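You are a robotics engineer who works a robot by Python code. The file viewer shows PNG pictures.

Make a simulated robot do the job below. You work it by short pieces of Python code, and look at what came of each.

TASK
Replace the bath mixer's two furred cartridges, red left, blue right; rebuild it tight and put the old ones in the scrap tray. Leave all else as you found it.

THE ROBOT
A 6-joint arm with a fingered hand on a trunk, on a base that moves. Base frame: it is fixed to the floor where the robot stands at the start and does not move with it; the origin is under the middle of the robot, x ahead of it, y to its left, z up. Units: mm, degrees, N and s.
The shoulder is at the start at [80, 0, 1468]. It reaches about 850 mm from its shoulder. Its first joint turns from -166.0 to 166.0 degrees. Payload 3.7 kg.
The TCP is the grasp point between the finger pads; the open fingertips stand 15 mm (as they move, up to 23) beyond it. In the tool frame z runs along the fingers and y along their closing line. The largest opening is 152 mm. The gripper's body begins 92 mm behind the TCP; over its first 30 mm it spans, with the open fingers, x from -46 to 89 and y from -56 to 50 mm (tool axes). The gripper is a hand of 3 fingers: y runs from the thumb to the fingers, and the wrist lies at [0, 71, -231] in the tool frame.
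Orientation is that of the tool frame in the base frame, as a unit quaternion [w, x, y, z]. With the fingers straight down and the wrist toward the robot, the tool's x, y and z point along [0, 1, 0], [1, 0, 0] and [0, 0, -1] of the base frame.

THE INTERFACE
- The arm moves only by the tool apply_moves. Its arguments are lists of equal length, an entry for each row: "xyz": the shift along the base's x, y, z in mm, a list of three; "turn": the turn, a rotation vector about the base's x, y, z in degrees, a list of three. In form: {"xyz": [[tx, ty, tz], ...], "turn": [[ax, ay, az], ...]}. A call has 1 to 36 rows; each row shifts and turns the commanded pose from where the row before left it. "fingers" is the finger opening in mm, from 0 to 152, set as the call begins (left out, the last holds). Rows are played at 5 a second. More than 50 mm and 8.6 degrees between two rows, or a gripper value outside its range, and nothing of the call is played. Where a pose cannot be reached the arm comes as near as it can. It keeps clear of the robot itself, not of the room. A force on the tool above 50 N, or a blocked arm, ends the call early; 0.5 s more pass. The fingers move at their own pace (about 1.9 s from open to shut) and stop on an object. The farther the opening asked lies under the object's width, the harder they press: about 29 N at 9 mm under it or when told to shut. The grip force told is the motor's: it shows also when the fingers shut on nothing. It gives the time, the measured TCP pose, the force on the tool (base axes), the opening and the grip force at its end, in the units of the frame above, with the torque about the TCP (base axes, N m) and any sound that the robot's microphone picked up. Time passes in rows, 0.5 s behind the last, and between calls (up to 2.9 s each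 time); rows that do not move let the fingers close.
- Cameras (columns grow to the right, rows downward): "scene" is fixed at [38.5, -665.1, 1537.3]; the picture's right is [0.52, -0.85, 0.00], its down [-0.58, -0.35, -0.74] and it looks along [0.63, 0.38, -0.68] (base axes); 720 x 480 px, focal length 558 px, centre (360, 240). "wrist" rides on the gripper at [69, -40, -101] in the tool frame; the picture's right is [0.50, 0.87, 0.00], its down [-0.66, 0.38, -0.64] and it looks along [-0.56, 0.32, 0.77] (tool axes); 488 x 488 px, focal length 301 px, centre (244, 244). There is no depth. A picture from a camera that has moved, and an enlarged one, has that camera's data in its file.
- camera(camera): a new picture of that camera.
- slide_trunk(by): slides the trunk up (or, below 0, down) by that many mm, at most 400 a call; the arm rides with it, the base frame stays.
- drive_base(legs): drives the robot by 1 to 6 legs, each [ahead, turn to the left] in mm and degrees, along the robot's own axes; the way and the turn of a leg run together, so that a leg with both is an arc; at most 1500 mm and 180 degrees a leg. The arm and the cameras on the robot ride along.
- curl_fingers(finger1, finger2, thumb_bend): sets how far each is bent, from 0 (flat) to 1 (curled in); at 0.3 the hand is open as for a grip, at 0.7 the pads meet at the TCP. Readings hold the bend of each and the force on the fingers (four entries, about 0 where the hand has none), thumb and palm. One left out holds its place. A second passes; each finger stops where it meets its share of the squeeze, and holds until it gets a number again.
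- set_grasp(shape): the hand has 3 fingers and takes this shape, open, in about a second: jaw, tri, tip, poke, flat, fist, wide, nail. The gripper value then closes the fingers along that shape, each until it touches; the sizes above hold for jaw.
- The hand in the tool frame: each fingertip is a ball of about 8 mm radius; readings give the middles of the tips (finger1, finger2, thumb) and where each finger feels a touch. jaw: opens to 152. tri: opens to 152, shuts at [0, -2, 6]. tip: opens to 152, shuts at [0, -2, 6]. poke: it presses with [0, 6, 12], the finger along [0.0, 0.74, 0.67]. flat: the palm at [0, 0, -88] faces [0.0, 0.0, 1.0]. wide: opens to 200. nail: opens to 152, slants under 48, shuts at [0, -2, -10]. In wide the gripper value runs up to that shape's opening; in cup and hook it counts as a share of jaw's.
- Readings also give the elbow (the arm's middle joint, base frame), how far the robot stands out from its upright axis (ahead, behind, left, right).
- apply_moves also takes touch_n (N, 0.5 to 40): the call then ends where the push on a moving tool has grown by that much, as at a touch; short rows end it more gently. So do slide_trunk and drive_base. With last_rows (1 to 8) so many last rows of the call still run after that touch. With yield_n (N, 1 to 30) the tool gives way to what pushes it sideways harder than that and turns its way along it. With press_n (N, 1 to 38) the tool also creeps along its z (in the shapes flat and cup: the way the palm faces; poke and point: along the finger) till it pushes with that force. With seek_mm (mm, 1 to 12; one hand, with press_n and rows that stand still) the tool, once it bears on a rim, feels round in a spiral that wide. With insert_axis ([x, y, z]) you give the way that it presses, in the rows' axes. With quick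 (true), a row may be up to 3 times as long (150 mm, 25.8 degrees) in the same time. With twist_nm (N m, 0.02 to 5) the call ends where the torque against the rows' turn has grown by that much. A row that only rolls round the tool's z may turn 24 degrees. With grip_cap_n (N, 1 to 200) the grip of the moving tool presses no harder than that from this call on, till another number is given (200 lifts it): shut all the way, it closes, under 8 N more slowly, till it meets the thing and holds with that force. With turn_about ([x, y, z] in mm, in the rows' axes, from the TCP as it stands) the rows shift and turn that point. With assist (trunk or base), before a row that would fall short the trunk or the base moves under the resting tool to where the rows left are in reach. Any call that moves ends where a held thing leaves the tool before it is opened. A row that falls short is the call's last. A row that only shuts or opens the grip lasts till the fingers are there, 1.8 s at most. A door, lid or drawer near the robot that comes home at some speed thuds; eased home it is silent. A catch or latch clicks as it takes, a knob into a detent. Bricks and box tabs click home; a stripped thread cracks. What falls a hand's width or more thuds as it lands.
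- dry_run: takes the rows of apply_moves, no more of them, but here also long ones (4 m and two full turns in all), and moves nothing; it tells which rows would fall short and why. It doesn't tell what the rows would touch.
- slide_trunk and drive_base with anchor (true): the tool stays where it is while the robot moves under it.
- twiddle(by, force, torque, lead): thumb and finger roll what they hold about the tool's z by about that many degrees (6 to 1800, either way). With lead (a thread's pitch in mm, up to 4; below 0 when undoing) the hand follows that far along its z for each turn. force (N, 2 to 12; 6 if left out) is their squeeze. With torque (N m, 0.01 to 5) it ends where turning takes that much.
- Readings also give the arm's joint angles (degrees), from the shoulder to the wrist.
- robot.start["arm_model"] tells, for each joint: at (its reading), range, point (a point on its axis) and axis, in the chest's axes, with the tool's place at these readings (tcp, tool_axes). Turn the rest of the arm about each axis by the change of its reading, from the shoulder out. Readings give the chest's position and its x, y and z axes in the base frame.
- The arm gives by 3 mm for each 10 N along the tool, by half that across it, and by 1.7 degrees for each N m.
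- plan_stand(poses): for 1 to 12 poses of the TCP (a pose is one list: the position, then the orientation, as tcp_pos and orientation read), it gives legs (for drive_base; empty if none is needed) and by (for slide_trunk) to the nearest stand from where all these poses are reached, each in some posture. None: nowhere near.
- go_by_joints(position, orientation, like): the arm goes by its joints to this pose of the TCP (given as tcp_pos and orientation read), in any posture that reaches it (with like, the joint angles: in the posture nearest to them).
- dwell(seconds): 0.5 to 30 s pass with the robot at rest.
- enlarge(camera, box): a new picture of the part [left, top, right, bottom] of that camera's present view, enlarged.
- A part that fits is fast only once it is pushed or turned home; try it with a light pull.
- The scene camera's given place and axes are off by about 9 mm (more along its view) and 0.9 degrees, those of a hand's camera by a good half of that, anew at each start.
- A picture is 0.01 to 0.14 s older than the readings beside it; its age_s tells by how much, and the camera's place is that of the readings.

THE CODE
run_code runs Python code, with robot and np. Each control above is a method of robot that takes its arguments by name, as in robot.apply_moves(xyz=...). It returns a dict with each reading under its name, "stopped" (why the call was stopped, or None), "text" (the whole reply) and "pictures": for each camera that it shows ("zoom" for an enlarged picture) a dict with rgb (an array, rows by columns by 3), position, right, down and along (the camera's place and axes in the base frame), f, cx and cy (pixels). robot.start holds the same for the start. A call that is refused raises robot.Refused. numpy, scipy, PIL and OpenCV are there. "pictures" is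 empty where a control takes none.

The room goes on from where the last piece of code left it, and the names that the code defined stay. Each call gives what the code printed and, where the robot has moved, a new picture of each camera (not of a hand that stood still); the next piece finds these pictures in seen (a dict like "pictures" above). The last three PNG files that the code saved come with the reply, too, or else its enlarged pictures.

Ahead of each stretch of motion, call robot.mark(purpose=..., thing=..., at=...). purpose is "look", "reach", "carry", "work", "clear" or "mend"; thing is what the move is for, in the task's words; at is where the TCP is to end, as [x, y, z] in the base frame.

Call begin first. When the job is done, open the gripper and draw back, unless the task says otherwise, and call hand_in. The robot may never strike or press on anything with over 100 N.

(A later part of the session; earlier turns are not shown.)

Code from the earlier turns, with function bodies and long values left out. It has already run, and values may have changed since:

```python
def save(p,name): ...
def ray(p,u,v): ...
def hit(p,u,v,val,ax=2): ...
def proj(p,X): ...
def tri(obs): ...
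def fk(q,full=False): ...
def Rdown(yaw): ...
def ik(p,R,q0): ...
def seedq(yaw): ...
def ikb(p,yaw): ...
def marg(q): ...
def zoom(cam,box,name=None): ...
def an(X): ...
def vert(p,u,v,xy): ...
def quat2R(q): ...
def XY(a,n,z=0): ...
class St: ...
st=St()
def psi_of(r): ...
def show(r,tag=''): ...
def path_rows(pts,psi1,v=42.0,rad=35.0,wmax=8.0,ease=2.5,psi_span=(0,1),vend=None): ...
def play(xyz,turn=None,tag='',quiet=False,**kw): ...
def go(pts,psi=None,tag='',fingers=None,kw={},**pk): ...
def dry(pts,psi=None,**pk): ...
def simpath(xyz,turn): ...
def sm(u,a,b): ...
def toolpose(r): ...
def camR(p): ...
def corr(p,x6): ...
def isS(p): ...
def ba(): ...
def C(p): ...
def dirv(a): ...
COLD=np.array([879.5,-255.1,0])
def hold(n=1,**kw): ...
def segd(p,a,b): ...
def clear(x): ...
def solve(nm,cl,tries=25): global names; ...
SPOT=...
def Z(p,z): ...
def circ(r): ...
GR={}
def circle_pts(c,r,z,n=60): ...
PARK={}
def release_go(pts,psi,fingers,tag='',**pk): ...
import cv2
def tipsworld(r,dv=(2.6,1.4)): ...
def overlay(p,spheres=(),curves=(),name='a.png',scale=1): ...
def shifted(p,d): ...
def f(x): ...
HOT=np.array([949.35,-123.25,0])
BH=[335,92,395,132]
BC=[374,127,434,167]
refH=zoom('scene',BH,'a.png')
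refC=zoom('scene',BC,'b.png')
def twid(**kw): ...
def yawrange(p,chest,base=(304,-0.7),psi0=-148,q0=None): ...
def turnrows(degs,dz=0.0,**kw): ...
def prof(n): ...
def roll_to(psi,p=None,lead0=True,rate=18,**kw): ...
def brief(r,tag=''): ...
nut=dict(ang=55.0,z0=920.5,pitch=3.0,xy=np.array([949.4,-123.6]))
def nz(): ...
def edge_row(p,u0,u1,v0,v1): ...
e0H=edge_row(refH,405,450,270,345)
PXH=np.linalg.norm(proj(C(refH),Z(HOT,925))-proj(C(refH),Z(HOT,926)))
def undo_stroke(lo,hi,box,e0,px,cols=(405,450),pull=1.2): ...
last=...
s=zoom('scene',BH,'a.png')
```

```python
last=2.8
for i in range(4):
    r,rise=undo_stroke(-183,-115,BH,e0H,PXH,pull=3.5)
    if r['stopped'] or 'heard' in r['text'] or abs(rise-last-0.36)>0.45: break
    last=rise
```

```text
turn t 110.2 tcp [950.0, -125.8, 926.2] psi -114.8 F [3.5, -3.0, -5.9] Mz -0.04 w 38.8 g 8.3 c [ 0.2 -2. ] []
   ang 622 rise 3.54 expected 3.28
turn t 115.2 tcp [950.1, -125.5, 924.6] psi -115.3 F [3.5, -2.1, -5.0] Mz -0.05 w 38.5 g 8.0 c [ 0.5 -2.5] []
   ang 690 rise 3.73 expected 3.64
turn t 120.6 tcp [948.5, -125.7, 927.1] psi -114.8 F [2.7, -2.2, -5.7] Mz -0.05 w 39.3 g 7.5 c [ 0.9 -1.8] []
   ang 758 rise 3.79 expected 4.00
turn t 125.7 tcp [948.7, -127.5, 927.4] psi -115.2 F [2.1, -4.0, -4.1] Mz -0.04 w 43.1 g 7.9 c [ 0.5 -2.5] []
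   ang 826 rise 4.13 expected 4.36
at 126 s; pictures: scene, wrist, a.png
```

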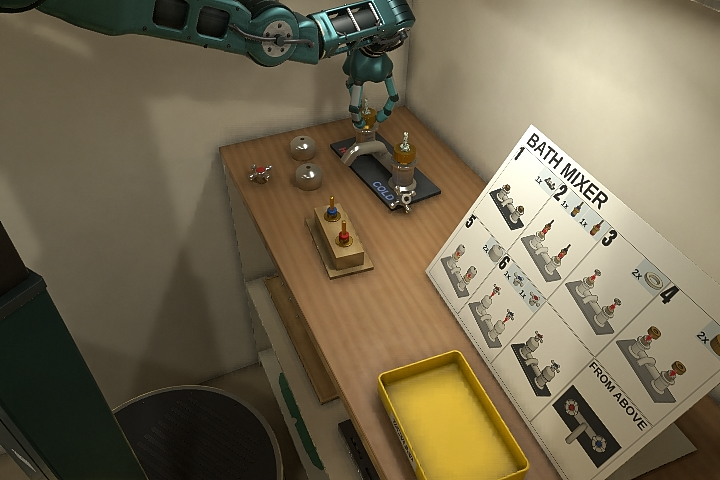

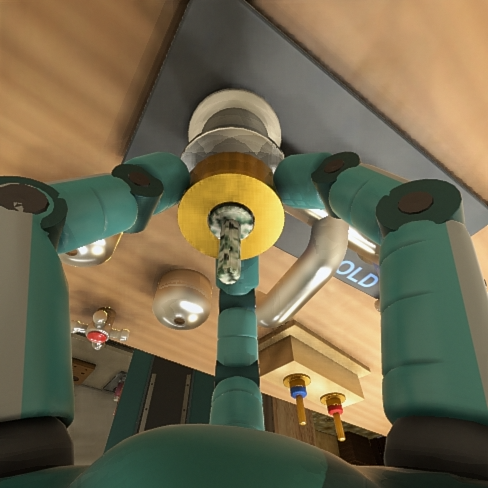

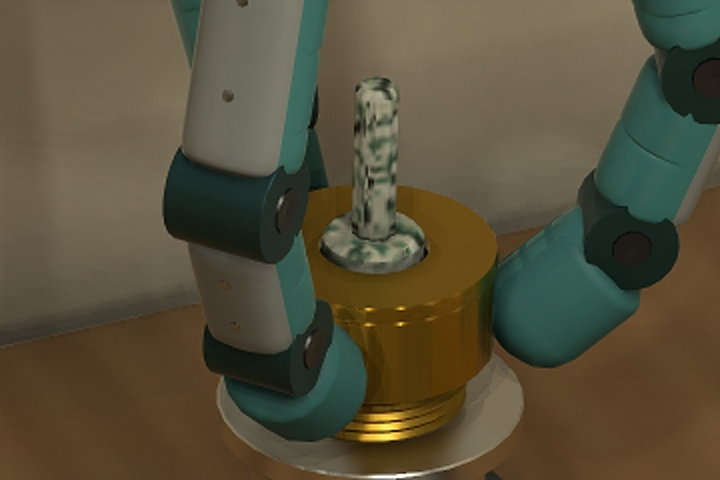

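```python
nut['xy']=np.array([949.8,-122.8]); last=4.13
for i in range(5):
    r,rise=undo_stroke(-183,-115,BH,e0H,PXH,pull=3.5)
    if r['stopped'] or 'heard' in r['text'] or rise-last>1.0 or r['wrist_force'][2]>-2: break
    last=rise
```

```text
turn t 130.7 tcp [948.8, -124.6, 927.1] psi -115.1 F [1.1, -3.5, -5.3] Mz -0.07 w 38.2 g 8.4 c [ 1.6 -1.5] []
   ang 894 rise 4.22 expected 4.72
turn t 135.9 tcp [948.0, -125.2, 929.4] psi -115.2 F [0.3, -4.2, -4.5] Mz -0.06 w 40.2 g 8.1 c [ 2.2 -1.4] []
   ang 962 rise 4.46 expected 5.08
turn t 141.2 tcp [948.3, -124.0, 929.6] psi -115.2 F [0.0, -3.0, -5.2] Mz -0.03 w 40.5 g 8.0 c [ 2.1 -0.5] []
   ang 1030 rise 4.54 expected 5.44
turn t 146.6 tcp [949.2, -123.4, 929.7] psi -115.1 F [1.4, -2.1, -6.6] Mz -0.02 w 39.6 g 7.9 c [ 1.2 -1.2] []
   ang 1098 rise -2.17 expected 5.80
turn t 151.6 tcp [948.6, -125.0, 930.8] psi -115.2 F [2.6, -4.8, -5.3] Mz -0.08 w 39.2 g 7.9 c [ 1. -1.] []
   ang 1166 rise -1.87 expected 6.16
at 152 s; pictures: scene, wrist, a.png
```

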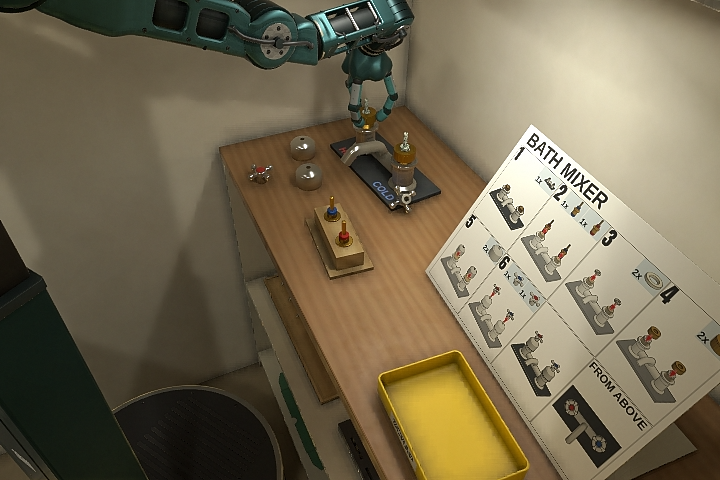

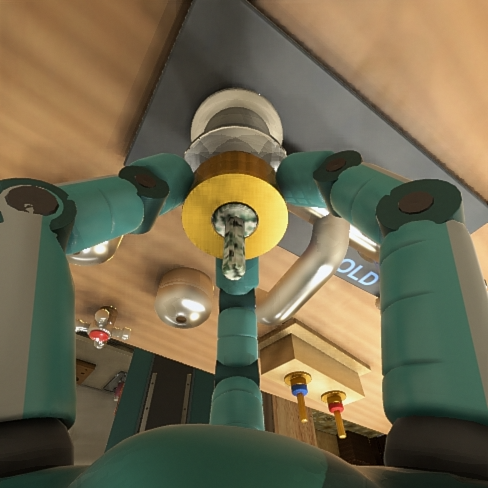

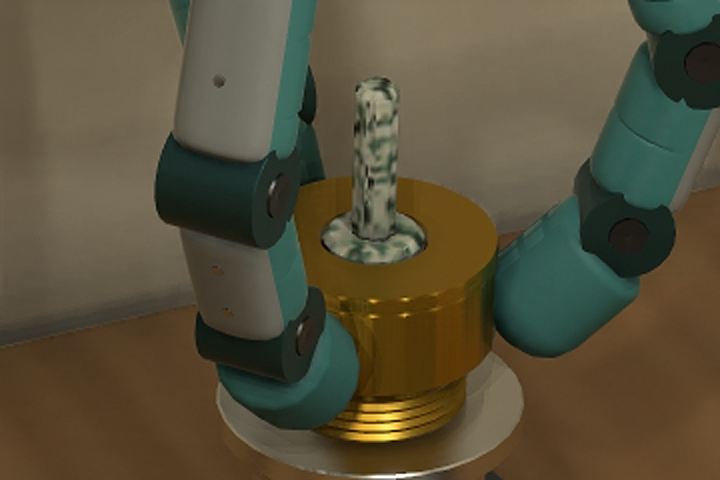

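```python
def back_edge(p,u0,u1,v0,v1):
    im=p['rgb'].astype(float)[v0:v1,u0:u1]
    g=(im[...,0]-im[...,2])/(im.sum(2)+1)
    pr=cv2.GaussianBlur(g,(0,0),1.0).mean(1);d=pr[4:]-pr[:-4]
    i=int(np.argmax(d));lo,hi=max(0,i-3),min(len(d),i+4);wv=np.clip(d[lo:hi]-d[i]*0.4,0,None)
    return v0+2+(np.arange(lo,hi)*wv).sum()/wv.sum()
b0H=back_edge(refH,408,428,140,235)
print(b0H,(b0H-back_edge(zoom('scene',BH),408,428,140,235))/PXH)
def undo_stroke(lo,hi,box,meas,pull=3.5):
    r=roll_to(lo,Z(nut['xy'],nz()),fingers=54,quiet=True)
    if r['stopped'] or 'heard' in r['text']: brief(r,'back')
    nut['ang']+=hi-lo
    r=roll_to(hi,Z(nut['xy'],nz()+pull),fingers=0,grip_cap_n=8,quiet=True);brief(r,'turn')
    s=zoom('scene',box,'a.png');rise=meas(s)
    print('   ang',round(nut['ang']),'rise %.2f expected %.2f'%(rise,nut['ang']/360*nut['pitch']))
    return r,rise
measH=lambda s:(b0H-back_edge(s,408,428,120,235))/PXH
for i in range(5):
    r,rise=undo_stroke(-183,-115,BH,measH)
    if r['stopped'] or 'heard' in r['text'] or r['wrist_force'][2]>-2.5: break
```

```text
209.36593000374327 5.858865729068078
turn t 156.6 tcp [947.7, -124.4, 930.8] psi -115.1 F [-1.3, -2.9, -2.2] Mz -0.07 w 40.9 g 7.9 c [ 2.6 -1.9] []
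   ang 1234 rise 6.10 expected 6.51
at 157 s; pictures: scene, wrist, a.png
```

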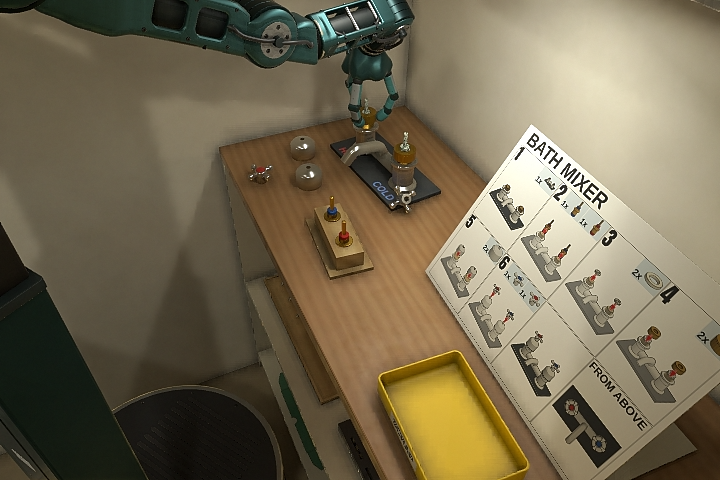

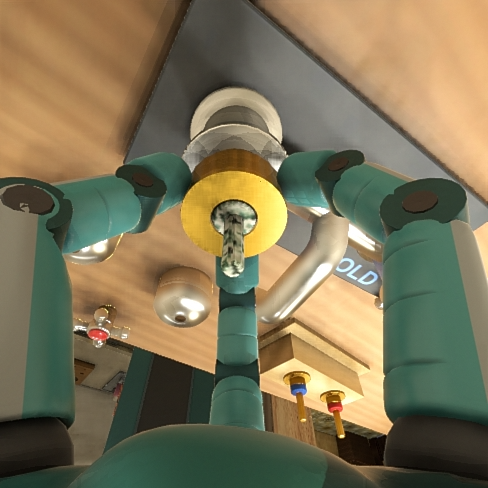

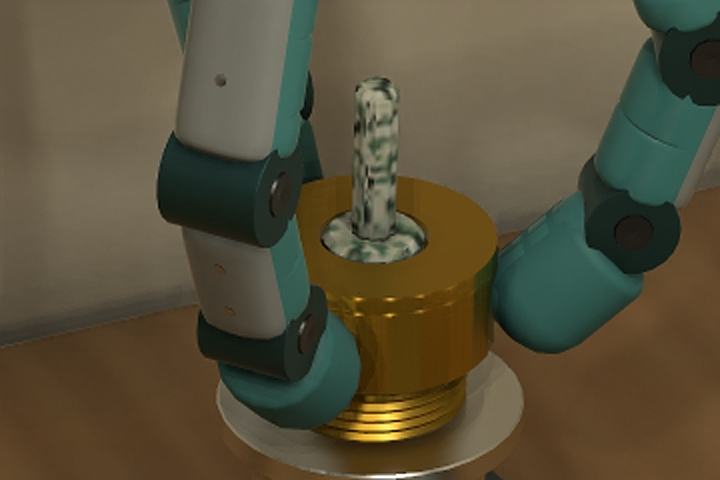

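```python
last=6.1
for i in range(5):
    r,rise=undo_stroke(-183,-115,BH,measH)
    if r['stopped'] or 'heard' in r['text'] or rise-last>0.9: break
    last=rise
```

```text
turn t 161.4 tcp [948.0, -124.4, 932.1] psi -115.1 F [-0.1, -4.0, -5.7] Mz -0.06 w 41.6 g 8.2 c [ 1.3 -1.8] []
   ang 1302 rise 6.37 expected 6.87
turn t 166.6 tcp [948.2, -123.2, 932.3] psi -115.0 F [-0.7, -4.7, -6.0] Mz -0.04 w 41.7 g 8.2 c [ 2.1 -1.4] []
   ang 1370 rise 6.68 expected 7.23
turn t 171.8 tcp [948.6, -124.4, 932.4] psi -115.1 F [0.7, -1.6, -3.7] Mz -0.02 w 37.8 g 7.8 c [ 2.1 -0.6] []
   ang 1438 rise 7.04 expected 7.59
turn t 177.1 tcp [949.1, -123.5, 932.6] psi -114.7 F [1.3, -2.2, -5.5] Mz -0.02 w 37.3 g 8.0 c [ 1.3 -1.1] []
   ang 1506 rise 7.38 expected 7.95
turn t 182.7 tcp [947.7, -124.0, 932.7] psi -115.2 F [0.7, -5.1, -3.3] Mz -0.03 w 39.9 g 7.7 c [ 1.7 -0.6] []
   ang 1574 rise 7.77 expected 8.31
at 183 s; pictures: scene, wrist, a.png
```

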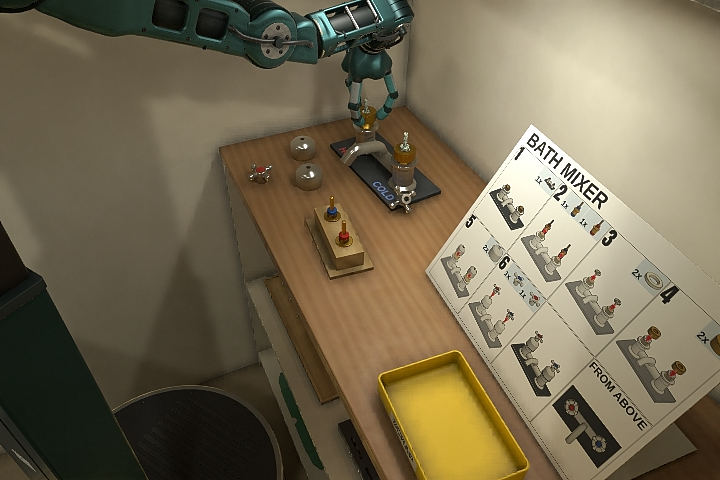

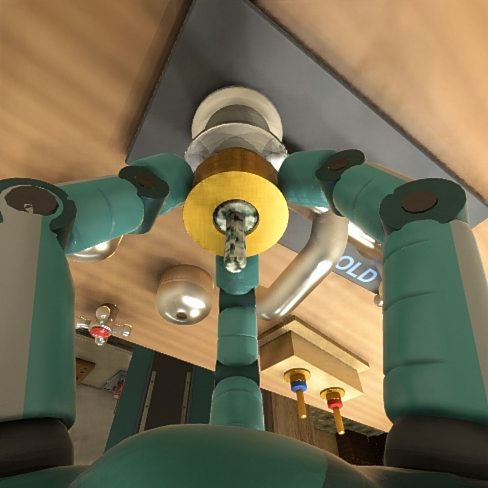

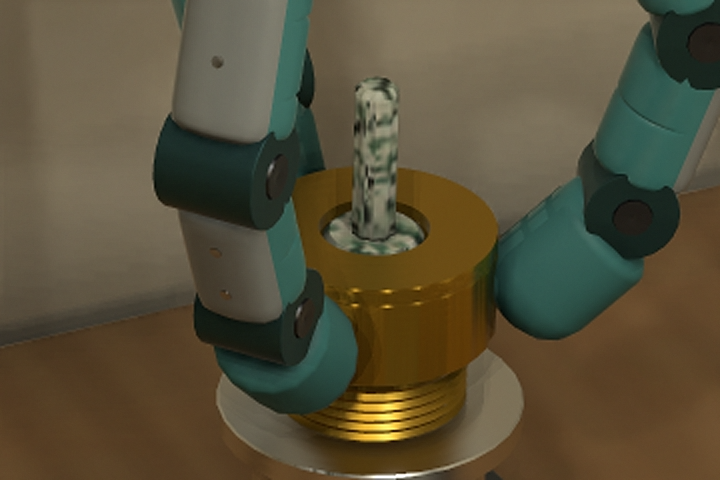

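```python
last=7.77
for i in range(6):
    r,rise=undo_stroke(-183,-115,BH,measH)
    if r['stopped'] or 'heard' in r['text'] or rise-last>0.9: break
    last=rise
```

```text
turn t 188.9 tcp [948.8, -124.7, 935.5] psi -115.3 F [-0.4, 0.5, -0.2] Mz 0.01 w 40.6 g 7.9 c [ 1.2 -1.6] []
   ang 1642 rise 11.30 expected 8.67
at 189 s; pictures: scene, wrist, a.png
```

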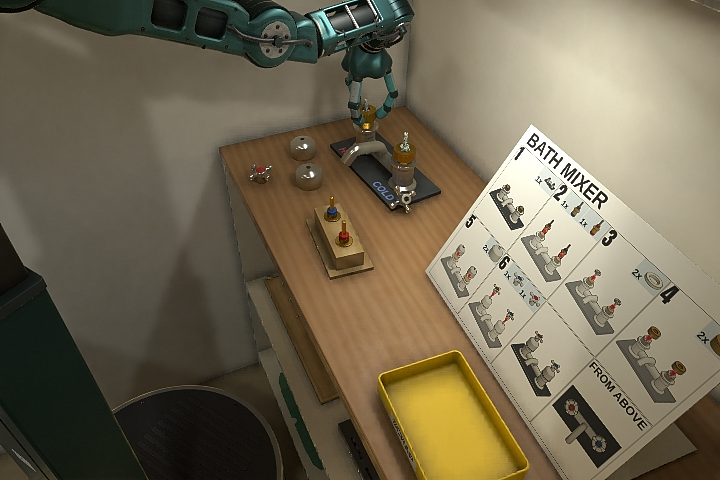

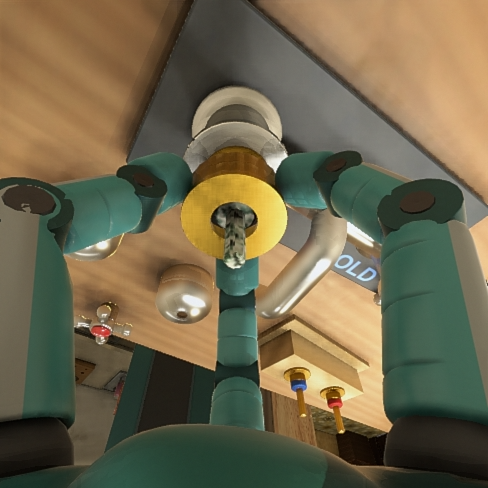

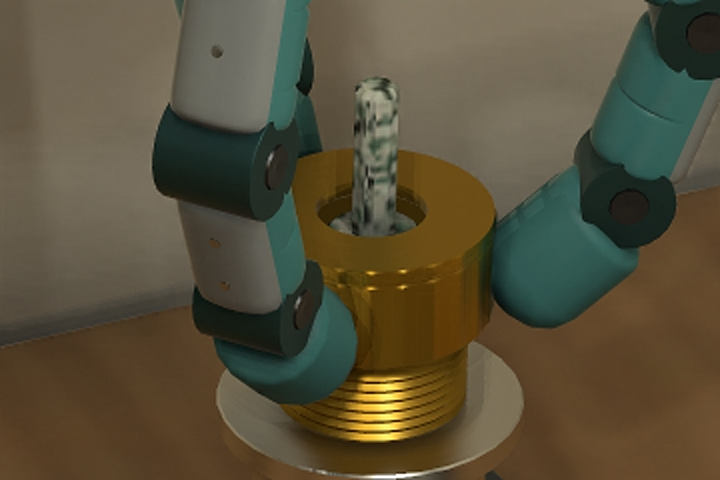

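```python
GR['nH']=dict(tcp=st.r['tcp_pos'],tips=st.r['fingertips'],ang=nut['ang'])
def safe_go(pts,psi=None,tag='',fingers=None,kw={},**pk):
    xyz,turn=path_rows(pts,st.psi if psi is None else psi,**pk)
    t=robot.dry_run(xyz=xyz.round(3).tolist(),turn=turn.round(3).tolist())['text']
    if not t.startswith('every row'):
        print(t);simpath(xyz,turn);raise RuntimeError('short')
    k=dict(kw)
    if fingers is not None: k['fingers']=fingers
    return play(xyz,turn,tag,**k)
robot.mark(purpose='carry',thing='hot tap nut',at=Z(SPOT['nH'],843).round(1).tolist())
r=safe_go([Z(st.p,1012),Z(SPOT['nH'],950),Z(SPOT['nH'],852)],psi=-148,tag='carry nut',v=34,rad=[20,35],ease=4,psi_span=(0.05,0.6))
if not r['stopped']:
    r=play([[0,0,-2]]*2+[[0,0,-1.5]]*7,tag='touch down',touch_n=2.5)
s=zoom('scene',[225,110,345,190],'a.png')
s2=zoom('scene',BH,'b.png')
```

```text
carry nut t 192.8 stop None | tcp [813.1, 26.5, 854.7] cmd [813.63  27.77 852.  ] psi -148.2 tilt [0.01 0.26] | F [-1.2, -0.4, -1.2] M [-0.01, 0.01, -0.01] | w 41.1 g 7.5
     finger forces: [7.4, 6.3, 0.1, 0.0, 7.0, 0.1]
     fingertips: [[24.4, 13.9, 6.2], [-22.7, 12.8, 6.2], [-0.2, -30.3, 6.6]]
     touch: [[19.1, 10.0, 6.6], [-16.5, 9.8, 6.4], [-0.6, -24.1, 6.2]]
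     joints allow a turn about the tool's z of: [20.0, -70.0]
touch down t 195.1 stop stopped in row 9: the force on the tool changed by as much as was asked; the commanded pose now lies on the row's line, as far along as the tool got | tcp [812.4, 28.3, 845.8] cmd [812.4  28.3 845.8] psi -148.2 tilt [0.01 0.26] | F [0.5, 0.0, -0.3] M [0.01, -0.01, 0.0] | w 41.0 g 8.0
     finger forces: [8.3, 6.6, 0.0, 0.0, 7.2, 0.1]
     fingertips: [[23.3, 14.0, 6.3], [-22.7, 12.8, 6.2], [-0.2, -30.3, 6.6]]
     touch: [[18.6, 9.6, 7.3], [-17.3, 9.8, 5.0], [0.0, -24.3, 5.7]]
     joints allow a turn about the tool's z of: [20.0, -80.0]
     stopped in row 9: the force on the tool changed by as much as was asked; the commanded pose now lies on the row's line, as far along as the tool got
at 195 s; pictures: scene, wrist, a.png, b.png
```

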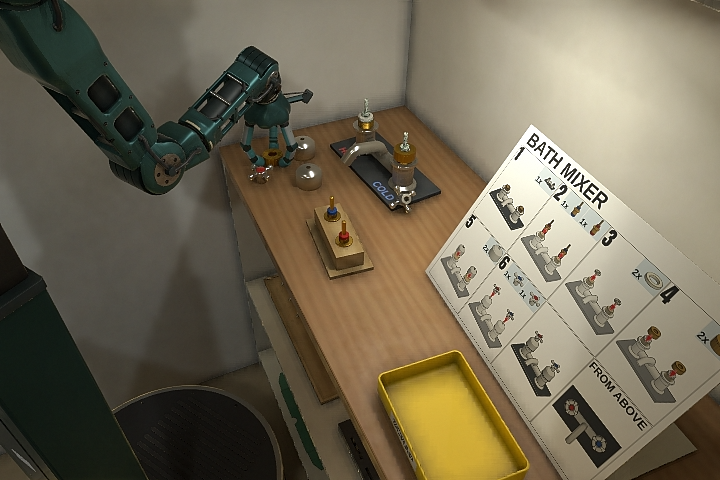

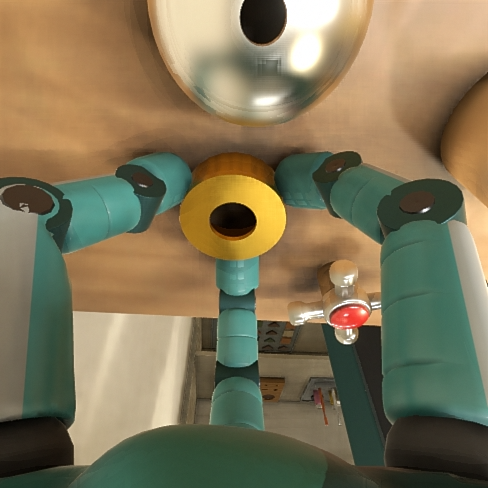

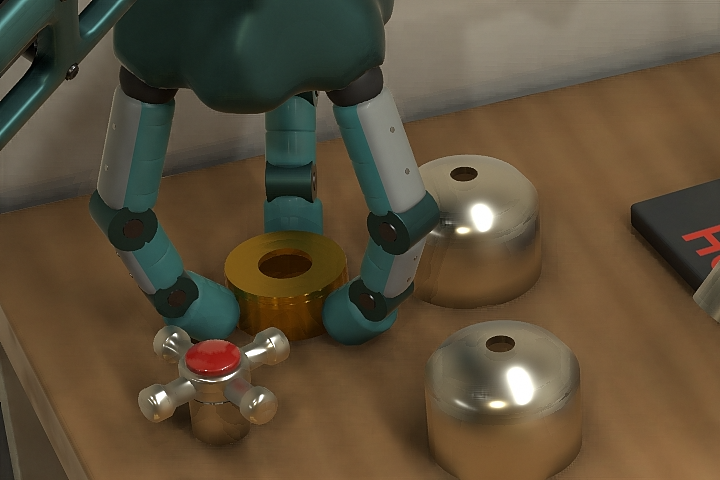

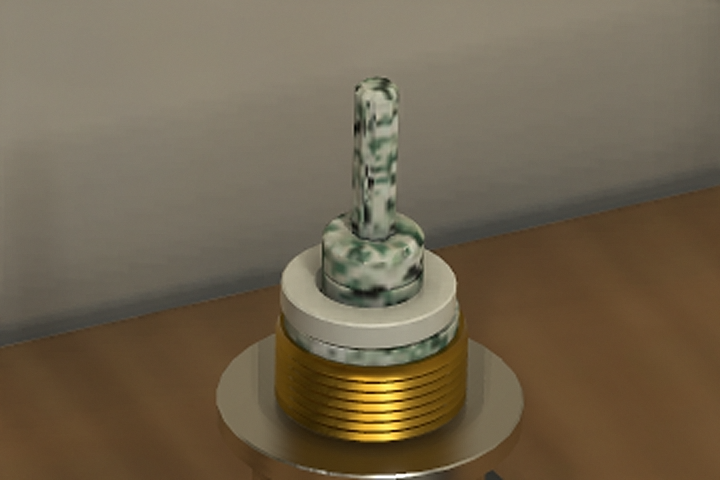

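```python
PARK['nH']=dict(tcp=np.array(st.r['tcp_pos']),c=circ(st.r)[2])
bareH=s2
robot.mark(purpose='clear',thing='hot tap nut',at=Z(st.p,890).round(1).tolist())
r=hold(1,fingers=56,tag='release',quiet=True)
robot.mark(purpose='reach',thing='cold tap nut',at=Z(COLD,921).round(1).tolist())
r=safe_go([Z(st.p,935),Z(COLD,1012),Z(COLD,975)],psi=-193,tag='to cold nut',v=40,rad=[40,26],ease=3,psi_span=(0.25,0.95))
def trunk(by,**kw):
    p0=np.array(st.r['tcp_pos']);r=robot.slide_trunk(by=by,**kw);st.r=r;st.log.append(('trunk',r))
    if not kw.get('anchor'): st.p=st.p+[0,0,by]
    show(r,'trunk');print('   chest',r['chest position'],r['joint angles']);return r
r=trunk(-54)
for sg in (1,-1):
    t=np.zeros((36,3));t[:,2]=sg*3
    print(robot.dry_run(xyz=np.zeros((36,3)).tolist(),turn=t.tolist())['text'].split('\n')[0][:220])
s=zoom('scene',BC,'a.png')
```

```text
to cold nut t 199.4 stop None | tcp [879.0, -254.6, 974.5] cmd [ 879.5 -255.1  975. ] psi 166.8 tilt [-0.07  0.09] | F [0.4, 1.0, 0.9] M [-0.01, 0.0, 0.01] | w 55.6 g 0.0
     finger forces: [0.0, 0.1, 0.0, 0.1, 0.1, 0.0]
     fingertips: [[30.8, 18.4, 6.1], [-32.7, 17.8, 5.9], [0.0, -35.7, 4.9]]
     joints allow a turn about the tool's z of: [0.0, -100.0]
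trunk t 200.7 stop None | tcp [880.2, -255.7, 921.9] cmd [ 879.5 -255.1  921. ] psi 166.8 tilt [0.09 0.07] | F [-0.5, 0.1, -0.4] M [0.03, -0.01, 0.02] | w 55.6 g 0.0
     finger forces: [0.1, 0.1, 0.0, 0.0, 0.0, 0.1]
     fingertips: [[30.8, 18.4, 6.1], [-32.7, 17.8, 5.9], [0.0, -35.7, 4.9]]
   chest [302.2, 0.3, 1298.6] [29.3, 39.3, 0.0, 79.6, 10.6, -80.1, 165.7]
every row is in reach
would fall short: row 4, 5, 6, 7, 8, 9, 10, 11, 12, 13, 14, 15, 16, 17, 18, 19, 20, 21, 22, 23, 24, 25, 26, 27, 28, 29, 30, 31, 32, 33, 34, 35, 36 (row 4: joint 6 at its end (1 is at the shoulder); short by 1.0 mm and 3.
at 201 s; pictures: scene, wrist, a.png
```

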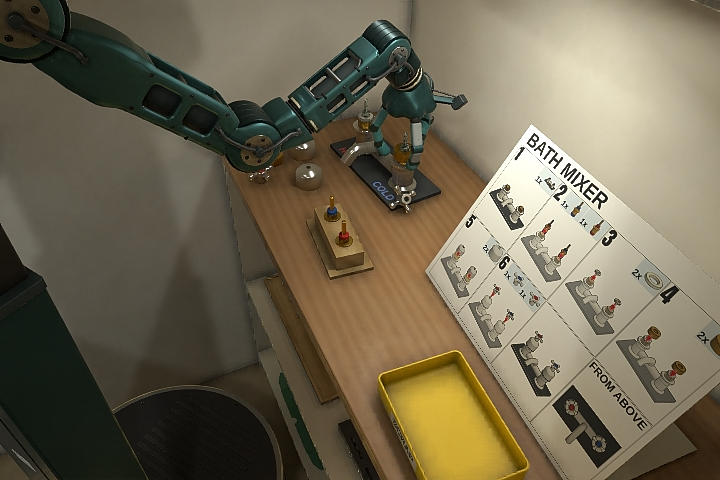

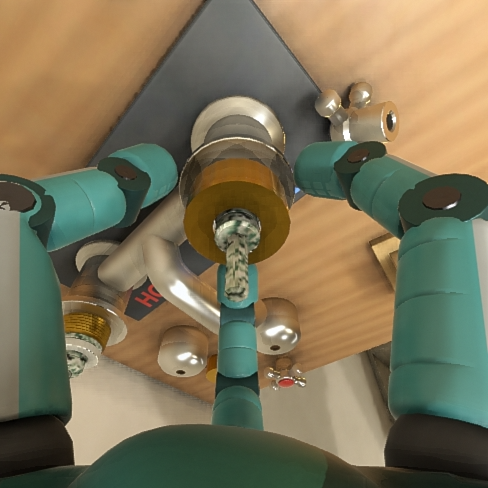

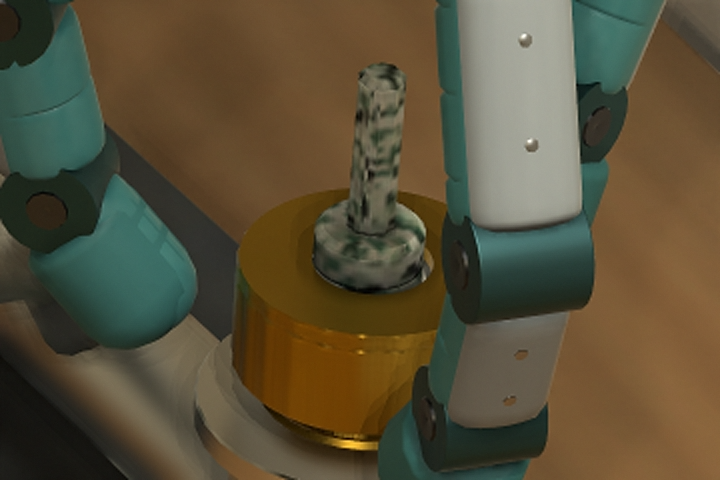

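```python
robot.mark(purpose='work',thing='cold tap nut',at=Z(COLD,930).round(1).tolist())
nut=dict(ang=0.0,z0=921.0,pitch=1.9,xy=st.p[:2].copy())
b0C=back_edge(refC,290,315,120,235);PXC=np.linalg.norm(proj(C(refC),Z(COLD,925))-proj(C(refC),Z(COLD,926)))
measC=lambda s:(b0C-back_edge(s,290,315,110,235))/PXC
def turn_only(hi,pull=0.0,cap=8,**kw):
    nut['ang']+=hi-st.psi
    r=roll_to(hi,Z(nut['xy'],nz()+pull),fingers=0,grip_cap_n=cap,quiet=True,rate=20,**kw);brief(r,'turn %d'%nut['ang']);return r
def back_only(lo,box=None,meas=None,dz=0):
    r=roll_to(lo,Z(nut['xy'],nz()+dz),fingers=53,quiet=True,rate=23)
    if r['stopped'] or 'heard' in r['text']: brief(r,'back')
    if meas: print('    rise %.2f expected %.2f'%(meas(zoom('scene',box,'a.png')),nut['ang']/360*nut['pitch']),'t',r['t'],'tcp',r['tcp_pos'],'F',r['wrist_force'])
    return r
for i in range(3):
    r=turn_only(-94,cap=12 if i==0 else 8)
    if r['stopped']: break
    r=back_only(-196,BC,measC)
    if r['stopped']: break
```

```text
turn 99 t 203.6 tcp [877.5, -255.0, 921.8] psi -94.0 F [-0.2, 0.0, 0.0] Mz -0.06 w 37.6 g 9.2 c [1.  0.5] []
    rise 0.48 expected 0.52 t 206.3 tcp [879.0, -254.2, 920.2] F [-0.4, 0.5, -0.4]
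turn 201 t 209.2 tcp [878.6, -254.7, 921.5] psi -93.8 F [-0.9, 0.6, -0.3] Mz -0.03 w 41.0 g 8.2 c [-0.1  0.3] []
    rise 1.04 expected 1.06 t 212.0 tcp [878.7, -255.4, 922.9] F [-0.1, 0.3, -0.3]
turn 303 t 215.0 tcp [879.2, -256.3, 922.8] psi -93.9 F [-1.4, -3.4, -0.1] Mz -0.04 w 42.5 g 8.1 c [ 0.5 -0.3] []
    rise 1.60 expected 1.60 t 217.8 tcp [878.7, -254.3, 922.4] F [0.0, 0.1, 0.3]
at 218 s; pictures: scene, wrist, a.png
```

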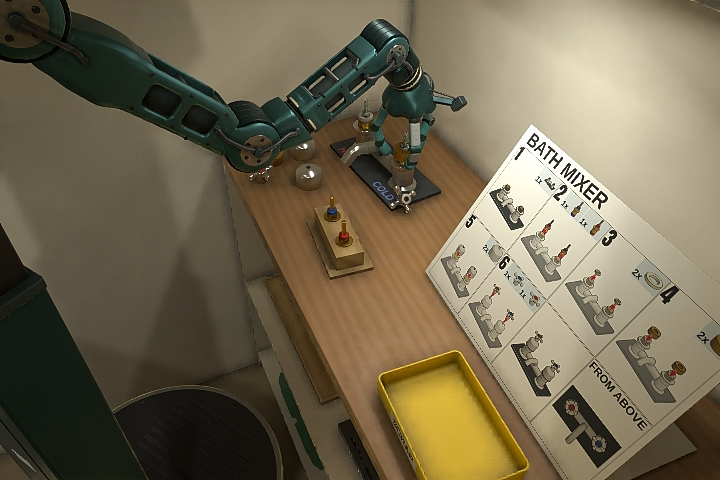

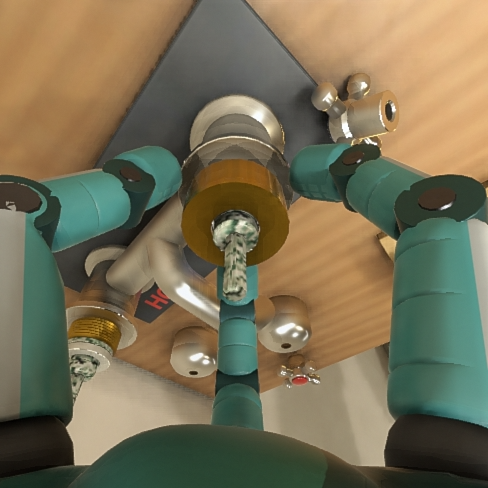

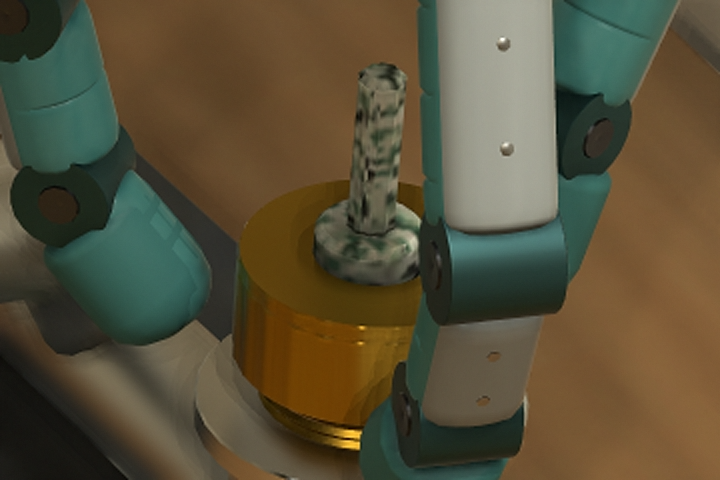

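```python
free=False
for i in range(15):
    pull=3.5 if nut['ang']+102>1450 else 0
    r=turn_only(-94,pull=pull)
    if r['stopped'] or 'heard' in r['text']: break
    if pull and r['wrist_force'][2]>-2.0: free=True;break
    r=back_only(-196,BC,measC)
    if r['stopped']: break
print(free)
s=zoom('scene',BC,'a.png')
```

```text
turn 405 t 220.3 tcp [879.7, -255.0, 921.7] psi -94.1 F [-1.3, -1.8, -0.2] Mz -0.02 w 37.6 g 8.0 c [0.2 0.2] []
    rise 2.15 expected 2.14 t 223.0 tcp [879.1, -255.0, 922.5] F [0.2, -0.1, 0.3]
turn 507 t 226.0 tcp [879.0, -254.6, 922.5] psi -94.1 F [-0.7, 0.0, 0.4] Mz 0.0 w 37.9 g 8.4 c [-0.2  0.2] []
    rise 2.61 expected 2.68 t 229.1 tcp [879.3, -255.3, 925.3] F [0.0, -0.6, -0.5]
turn 609 t 232.1 tcp [879.0, -254.8, 925.3] psi -94.1 F [0.5, 0.5, 0.2] Mz -0.06 w 38.2 g 8.1 c [-0.   0.5] []
    rise 3.29 expected 3.21 t 235.0 tcp [879.7, -254.8, 923.9] F [-0.3, -0.3, 0.1]
turn 711 t 237.5 tcp [878.3, -255.4, 924.9] psi -94.0 F [-1.1, -2.8, 0.6] Mz -0.04 w 39.4 g 7.9 c [0.8 0.9] []
    rise 3.76 expected 3.75 t 240.2 tcp [878.6, -255.1, 924.5] F [-0.5, -0.3, -0.6]
turn 813 t 242.7 tcp [878.0, -256.1, 924.8] psi -94.0 F [0.6, -1.7, 0.5] Mz -0.05 w 40.0 g 7.6 c [ 0.4 -0.3] []
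    rise 4.31 expected 4.29 t 245.9 tcp [879.6, -255.1, 924.7] F [0.0, -0.1, 0.1]
turn 915 t 248.6 tcp [878.6, -256.3, 924.7] psi -94.0 F [-0.2, -1.5, -0.9] Mz -0.04 w 41.1 g 7.6 c [ 1.2 -0.1] []
    rise 4.84 expected 4.83 t 251.3 tcp [879.0, -253.6, 924.9] F [-0.2, 0.5, -0.2]
turn 1017 t 253.8 tcp [876.9, -254.8, 924.5] psi -94.0 F [-1.9, -3.1, 0.5] Mz -0.03 w 39.7 g 8.2 c [0.9 0.5] []
    rise 5.29 expected 5.37 t 256.5 tcp [880.6, -254.4, 925.8] F [-0.5, 0.4, 0.2]
turn 1119 t 259.0 tcp [878.3, -255.8, 926.1] psi -94.2 F [-1.3, -2.1, 0.0] Mz -0.01 w 39.7 g 8.1 c [ 0.8 -0.1] []
    rise 5.81 expected 5.91 t 261.6 tcp [879.2, -253.9, 925.4] F [0.3, 0.2, 0.0]
turn 1221 t 264.1 tcp [877.6, -256.6, 925.8] psi -93.9 F [-0.8, -4.8, 0.1] Mz -0.06 w 41.4 g 8.4 c [ 0.5 -0.3] []
    rise 6.27 expected 6.44 t 267.2 tcp [878.7, -255.1, 925.0] F [1.1, -0.1, 0.2]
turn 1323 t 269.7 tcp [878.2, -253.9, 927.1] psi -94.4 F [0.5, -0.9, 1.2] Mz -0.02 w 37.9 g 8.3 c [0.7 1.8] []
    rise 6.82 expected 6.98 t 272.4 tcp [879.0, -255.0, 927.0] F [-0.3, -0.2, -0.1]
turn 1425 t 274.9 tcp [878.0, -255.1, 926.9] psi -94.1 F [0.7, -1.4, 2.0] Mz -0.02 w 37.0 g 8.7 c [ 0.9 -0.4] []
    rise 7.37 expected 7.52 t 277.5 tcp [879.0, -255.3, 928.4] F [0.4, 1.0, -0.1]
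turn 1527 t 280.5 tcp [879.0, -254.0, 930.7] psi -94.1 F [0.0, -0.1, -0.6] Mz 0.01 w 37.7 g 7.4 c [ 1.1 -0.3] []
True
at 281 s; pictures: scene, wrist, a.png
```

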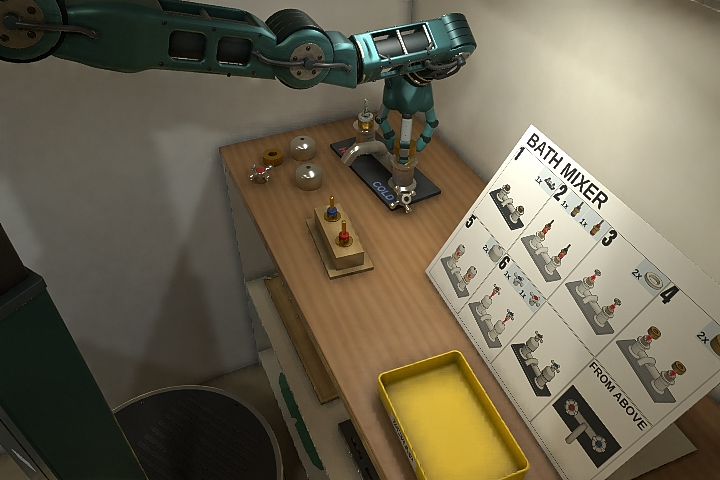

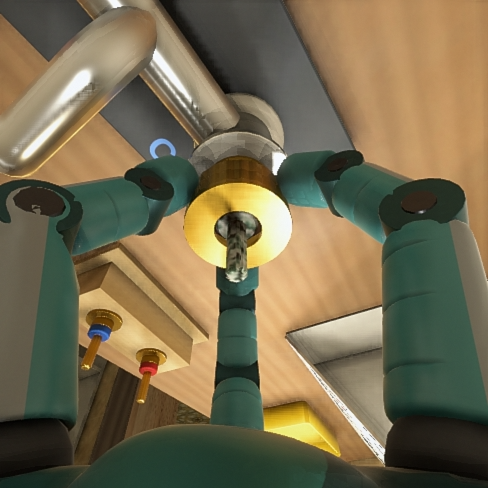

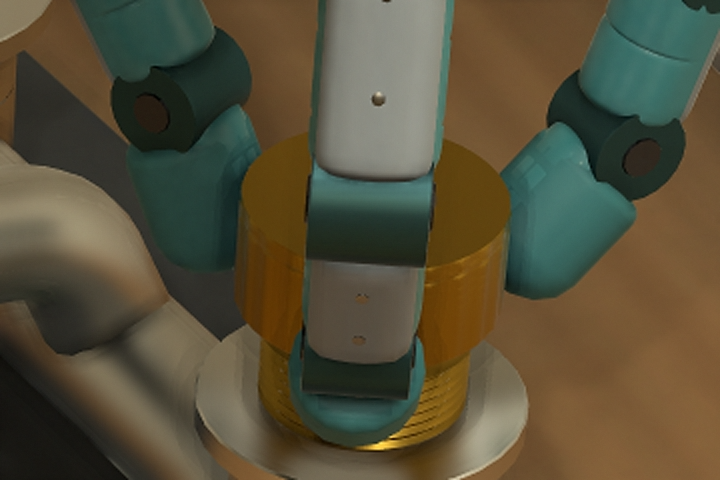

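```python
print(measC(s))
GR['nC']=dict(tcp=st.r['tcp_pos'],tips=st.r['fingertips'],ang=nut['ang'])
robot.mark(purpose='carry',thing='cold tap nut',at=Z(SPOT['nC'],841).round(1).tolist())
r=trunk(86)
s2=zoom('scene',BC,'b.png')
if not r['stopped']:
    r=safe_go([Z(SPOT['nC']*0.5+COLD*0.5,995),Z(SPOT['nC'],925),Z(SPOT['nC'],850)],psi=-152,tag='carry nut',v=34,rad=[60,35],ease=3,psi_span=(0.0,0.6))
    if not r['stopped']:
        r=play([[0,0,-2]]*2+[[0,0,-1.5]]*7,tag='touch down',touch_n=2.5)
s=zoom('scene',[225,150,345,230],'a.png')
bareC=zoom('scene',BC,'b.png')
```

```text
11.759744851065705
trunk t 282.1 stop None | tcp [879.8, -254.4, 1016.7] cmd [ 879.5  -255.1  1018.56] psi -94.5 tilt [ 0.11 -0.  ] | F [0.4, -0.2, -0.2] M [-0.03, -0.05, 0.02] | w 37.7 g 7.8
     finger forces: [6.9, 7.1, 0.1, 0.0, 8.2, 0.0]
     fingertips: [[24.3, 14.2, 6.3], [-22.7, 13.1, 6.2], [-0.2, -27.6, 6.5]]
     touch: [[18.4, 10.8, 6.1], [-18.1, 9.5, 5.7], [0.0, -21.2, 6.2]]
   chest [303.0, 0.9, 1383.7] [33.5, 65.5, 0.0, 26.5, 36.7, -109.7, 68.0]
would fall short: row 3, 4 (row 3: joint 5 at its end (1 is at the shoulder); short by 26.0 mm and 7.0 degrees; another posture of the arm reaches the last pose; with assist the robot looks for a place from which the rows are in reach)
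fingertips at the last pose, as now bent (base frame): [[695.0, -115.0, 843.0], [674.0, -73.0, 843.0], [720.0, -75.0, 843.0]]
[ 875. -251. 1017.] -96 [  34.   62.   34.   38. -112.   72.] 0.0 3
[ 861. -238. 1014.] -101 [  34.   54.   50.   41. -115.   82.] 2.7 0
[ 843. -222. 1009.] -109 [  33.   46.   65.   44. -115.   94.] 6.4 0
[ 824. -205. 1004.] -116 [  33.   39.   79.   45. -115.  104.] 2.8 0
[ 806. -188.  998.] -124 [  33.   33.   89.   45. -114.  113.] 0.0 1
[ 788. -171.  989.] -131 [  32.   28.   98.   43. -111.  120.] 0.0 4
[ 770. -155.  979.] -139 [  31.   22.  105.   40. -108.  127.] 0.0 7
[ 753. -139.  968.] -146 [  30.   17.  111.   37. -104.  133.] 0.0 11
[ 737. -124.  955.] -152 [  29.   11.  116.   33. -100.  137.] 0.0 15
[ 721. -110.  941.] -152 [ 28.   7. 118.  32. -98. 137.] 0.0 17
[707. -97. 923.] -152 [ 27.   3. 119.  32. -95. 136.] 0.0 20
[698. -89. 900.] -152 [ 26.  -1. 118.  31. -91. 134.] 0.0 24
[697. -88. 875.] -152 [ 26.  -2. 114.  31. -86. 131.] 0.0 29
[697. -88. 857.] -152 [ 26.  -3. 110.  32. -83. 129.] 0.0 32
[697. -88. 850.] -152 [ 26.  -3. 109.  32. -81. 128.] 0.0 34
Traceback (most recent call last):
  File "code63", line 8, in <module>
    r=safe_go([Z(SPOT['nC']*0.5+COLD*0.5,995),Z(SPOT['nC'],925),Z(SPOT['nC'],850)],psi=-152,tag='carry nut',v=34,rad=[60,35],ease=3,psi_span=(0.0,0.6))
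  File "code59", line 7, in safe_go
    print(t);simpath(xyz,turn);raise RuntimeError('short')
                               ^^^^^^^^^^^^^^^^^^^^^^^^^^^
RuntimeError: short
at 282 s; pictures: scene, wrist, b.png
```

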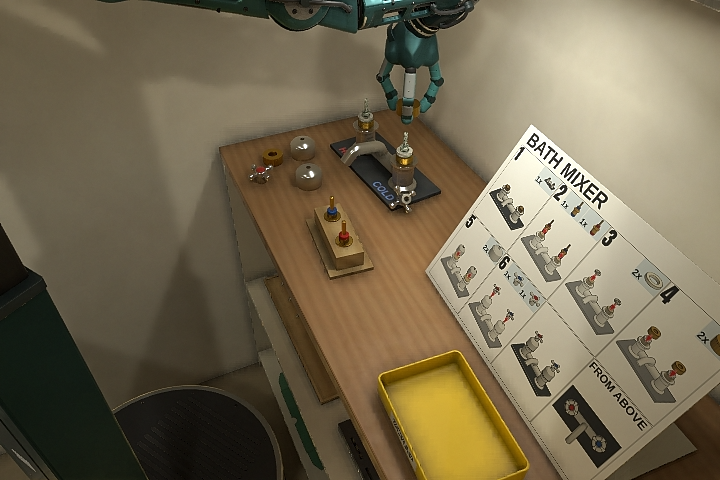

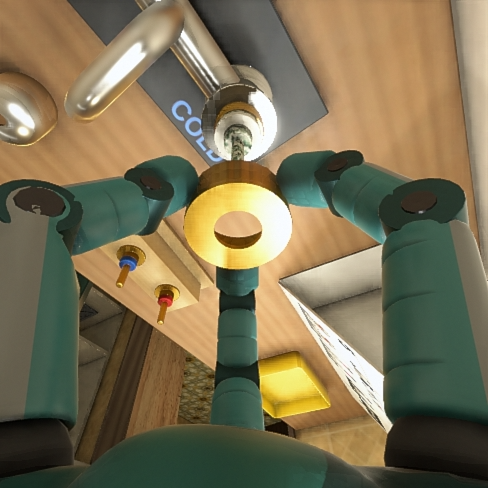

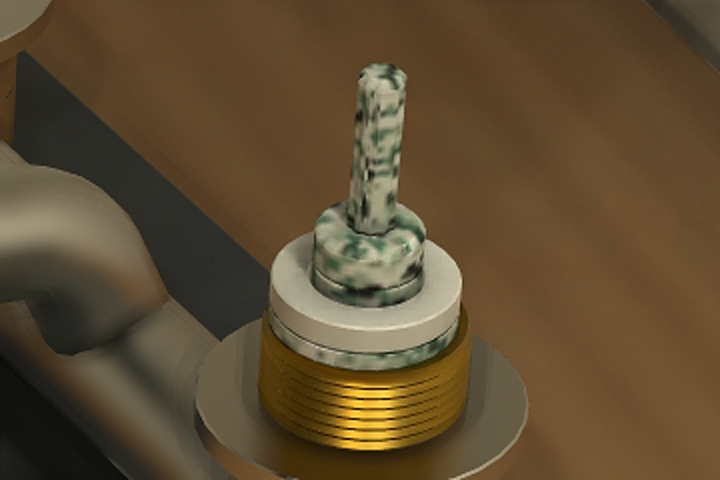

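```python
bareC=s2
r=safe_go([Z(SPOT['nC']*0.5+COLD*0.5,980),Z(SPOT['nC'],920),Z(SPOT['nC'],850)],psi=-152,tag='carry nut',v=30,rad=[60,35],ease=3,psi_span=(0.0,0.42))
if not r['stopped']:
    r=play([[0,0,-2]]*2+[[0,0,-1.5]]*7,tag='touch down',touch_n=2.5)
s=zoom('scene',[225,150,345,230],'a.png')
cb=C(bareC)
for nm,rr,z in (('washer top',15.3,921.5),('washer bot',15.3,917.5),('flange bot',15.3,914.5),('stub',16.6,914.5),('collar',8.8,931)):
    q=np.array([proj(cb,p) for p in circle_pts(COLD,rr,z)]);print(nm,rr,z,q[:,0].min().round(),q[:,0].max().round(),q[:,1].min().round(),q[:,1].max().round())
```

```text
carry nut t 286.6 stop None | tcp [696.2, -87.9, 847.7] cmd [697.07 -87.81 850.  ] psi -152.4 tilt [0.18 0.29] | F [0.1, 0.7, -0.6] M [0.01, 0.01, -0.03] | w 37.7 g 8.1
     finger forces: [7.5, 6.8, 0.0, 0.0, 7.5, 0.0]
     fingertips: [[24.3, 14.2, 6.3], [-22.7, 13.1, 6.2], [-0.2, -27.6, 6.5]]
     touch: [[18.6, 10.3, 6.2], [-17.6, 9.5, 6.5], [0.0, -21.3, 6.0]]
     joints allow a turn about the tool's z of: [30.0, -50.0]
touch down t 287.9 stop stopped in row 4: the force on the tool changed by as much as was asked; the commanded pose now lies on the row's line, as far along as the tool got | tcp [697.7, -87.5, 844.7] cmd [697.7 -87.5 844.7] psi -152.4 tilt [0.34 0.33] | F [-0.3, -0.5, -0.1] M [0.03, -0.01, 0.0] | w 38.1 g 8.8
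     finger forces: [7.6, 7.4, 0.1, 0.0, 8.7, 0.0]
     fingertips: [[24.3, 14.2, 6.3], [-22.7, 13.1, 6.2], [-0.2, -27.6, 6.5]]
     touch: [[19.2, 11.3, 5.7], [-17.6, 10.0, 6.0], [-0.2, -21.9, 6.7]]
     joints allow a turn about the tool's z of: [30.0, -60.0]
     stopped in row 4: the force on the tool changed by as much as was asked; the commanded pose now lies on the row's line, as far along as the tool got
washer top 15.3 921.5 276.0 464.0 232.0 337.0
washer bot 15.3 917.5 275.0 462.0 253.0 358.0
flange bot 15.3 914.5 274.0 460.0 268.0 373.0
stub 16.6 914.5 266.0 468.0 264.0 378.0
collar 8.8 931 320.0 428.0 205.0 265.0
at 288 s; pictures: scene, wrist, a.png
```

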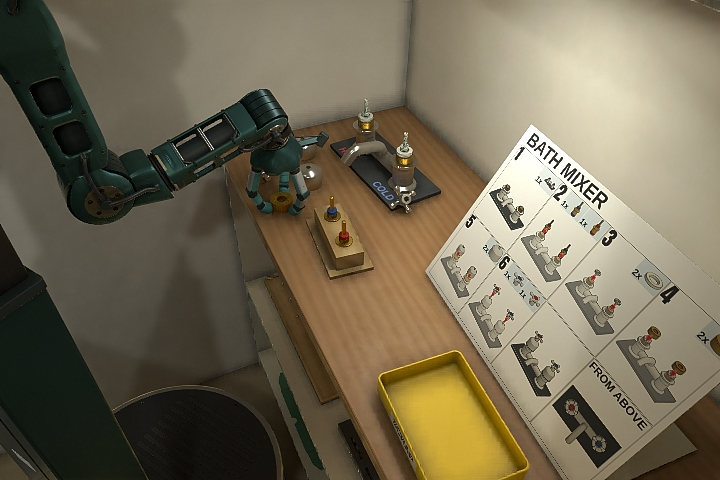

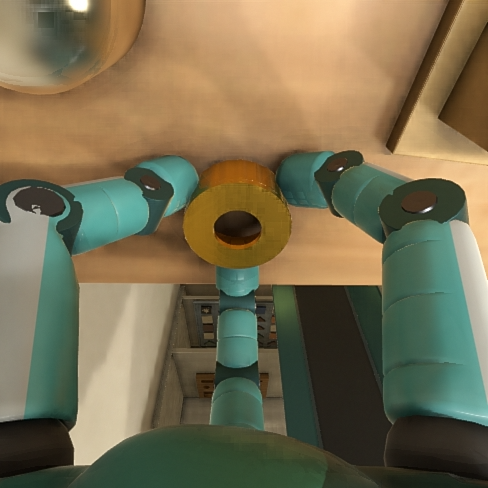

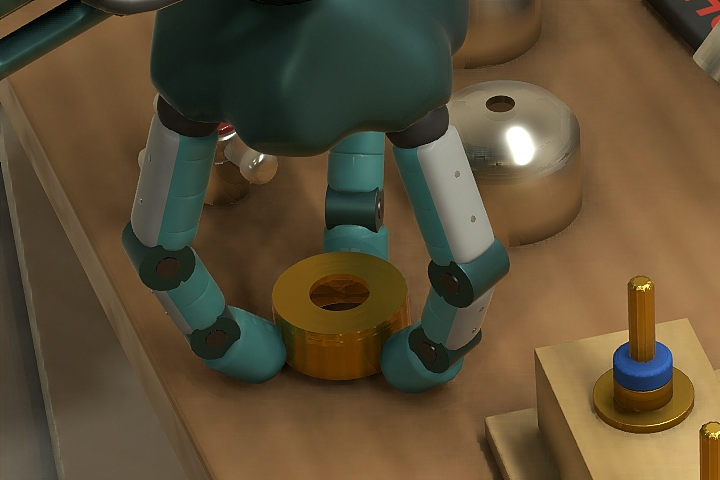

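```python
ZT=827.0
PARK['nC']=dict(tcp=np.array(st.r['tcp_pos']),c=circ(st.r)[2])
COLD=np.array([879.3,-254.8,0])
robot.mark(purpose='clear',thing='cold tap nut',at=Z(st.p,890).round(1).tolist())
r=hold(1,fingers=54,tag='release',quiet=True)
robot.mark(purpose='reach',thing='cold tap washer',at=Z(COLD,932).round(1).tolist())
r=safe_go([Z(st.p,915),Z(COLD,1016),Z(COLD,932)],psi=-148.2,tag='to washer',v=36,rad=[35,30],ease=3)
R13=r
s=zoom('scene',BC,'a.png')
overlay(s,[(x,10.6) for x in tipsworld(r)],[circle_pts(COLD,15.5,923.6)],'a.png')
```

```text
to washer t 292.3 stop None | tcp [878.0, -255.2, 933.0] cmd [ 879.3 -254.8  932. ] psi -148.3 tilt [-0.2   0.11] | F [0.0, -0.4, -0.3] M [-0.02, 0.0, -0.01] | w 54.1 g 0.1
     finger forces: [0.1, 0.0, 0.0, 0.0, 0.0, 0.0]
     fingertips: [[30.8, 17.5, 6.4], [-30.7, 18.3, 5.3], [0.7, -36.2, 5.4]]
     joints allow a turn about the tool's z of: [50.0, -30.0]
at 292 s; pictures: scene, wrist, a.png
```

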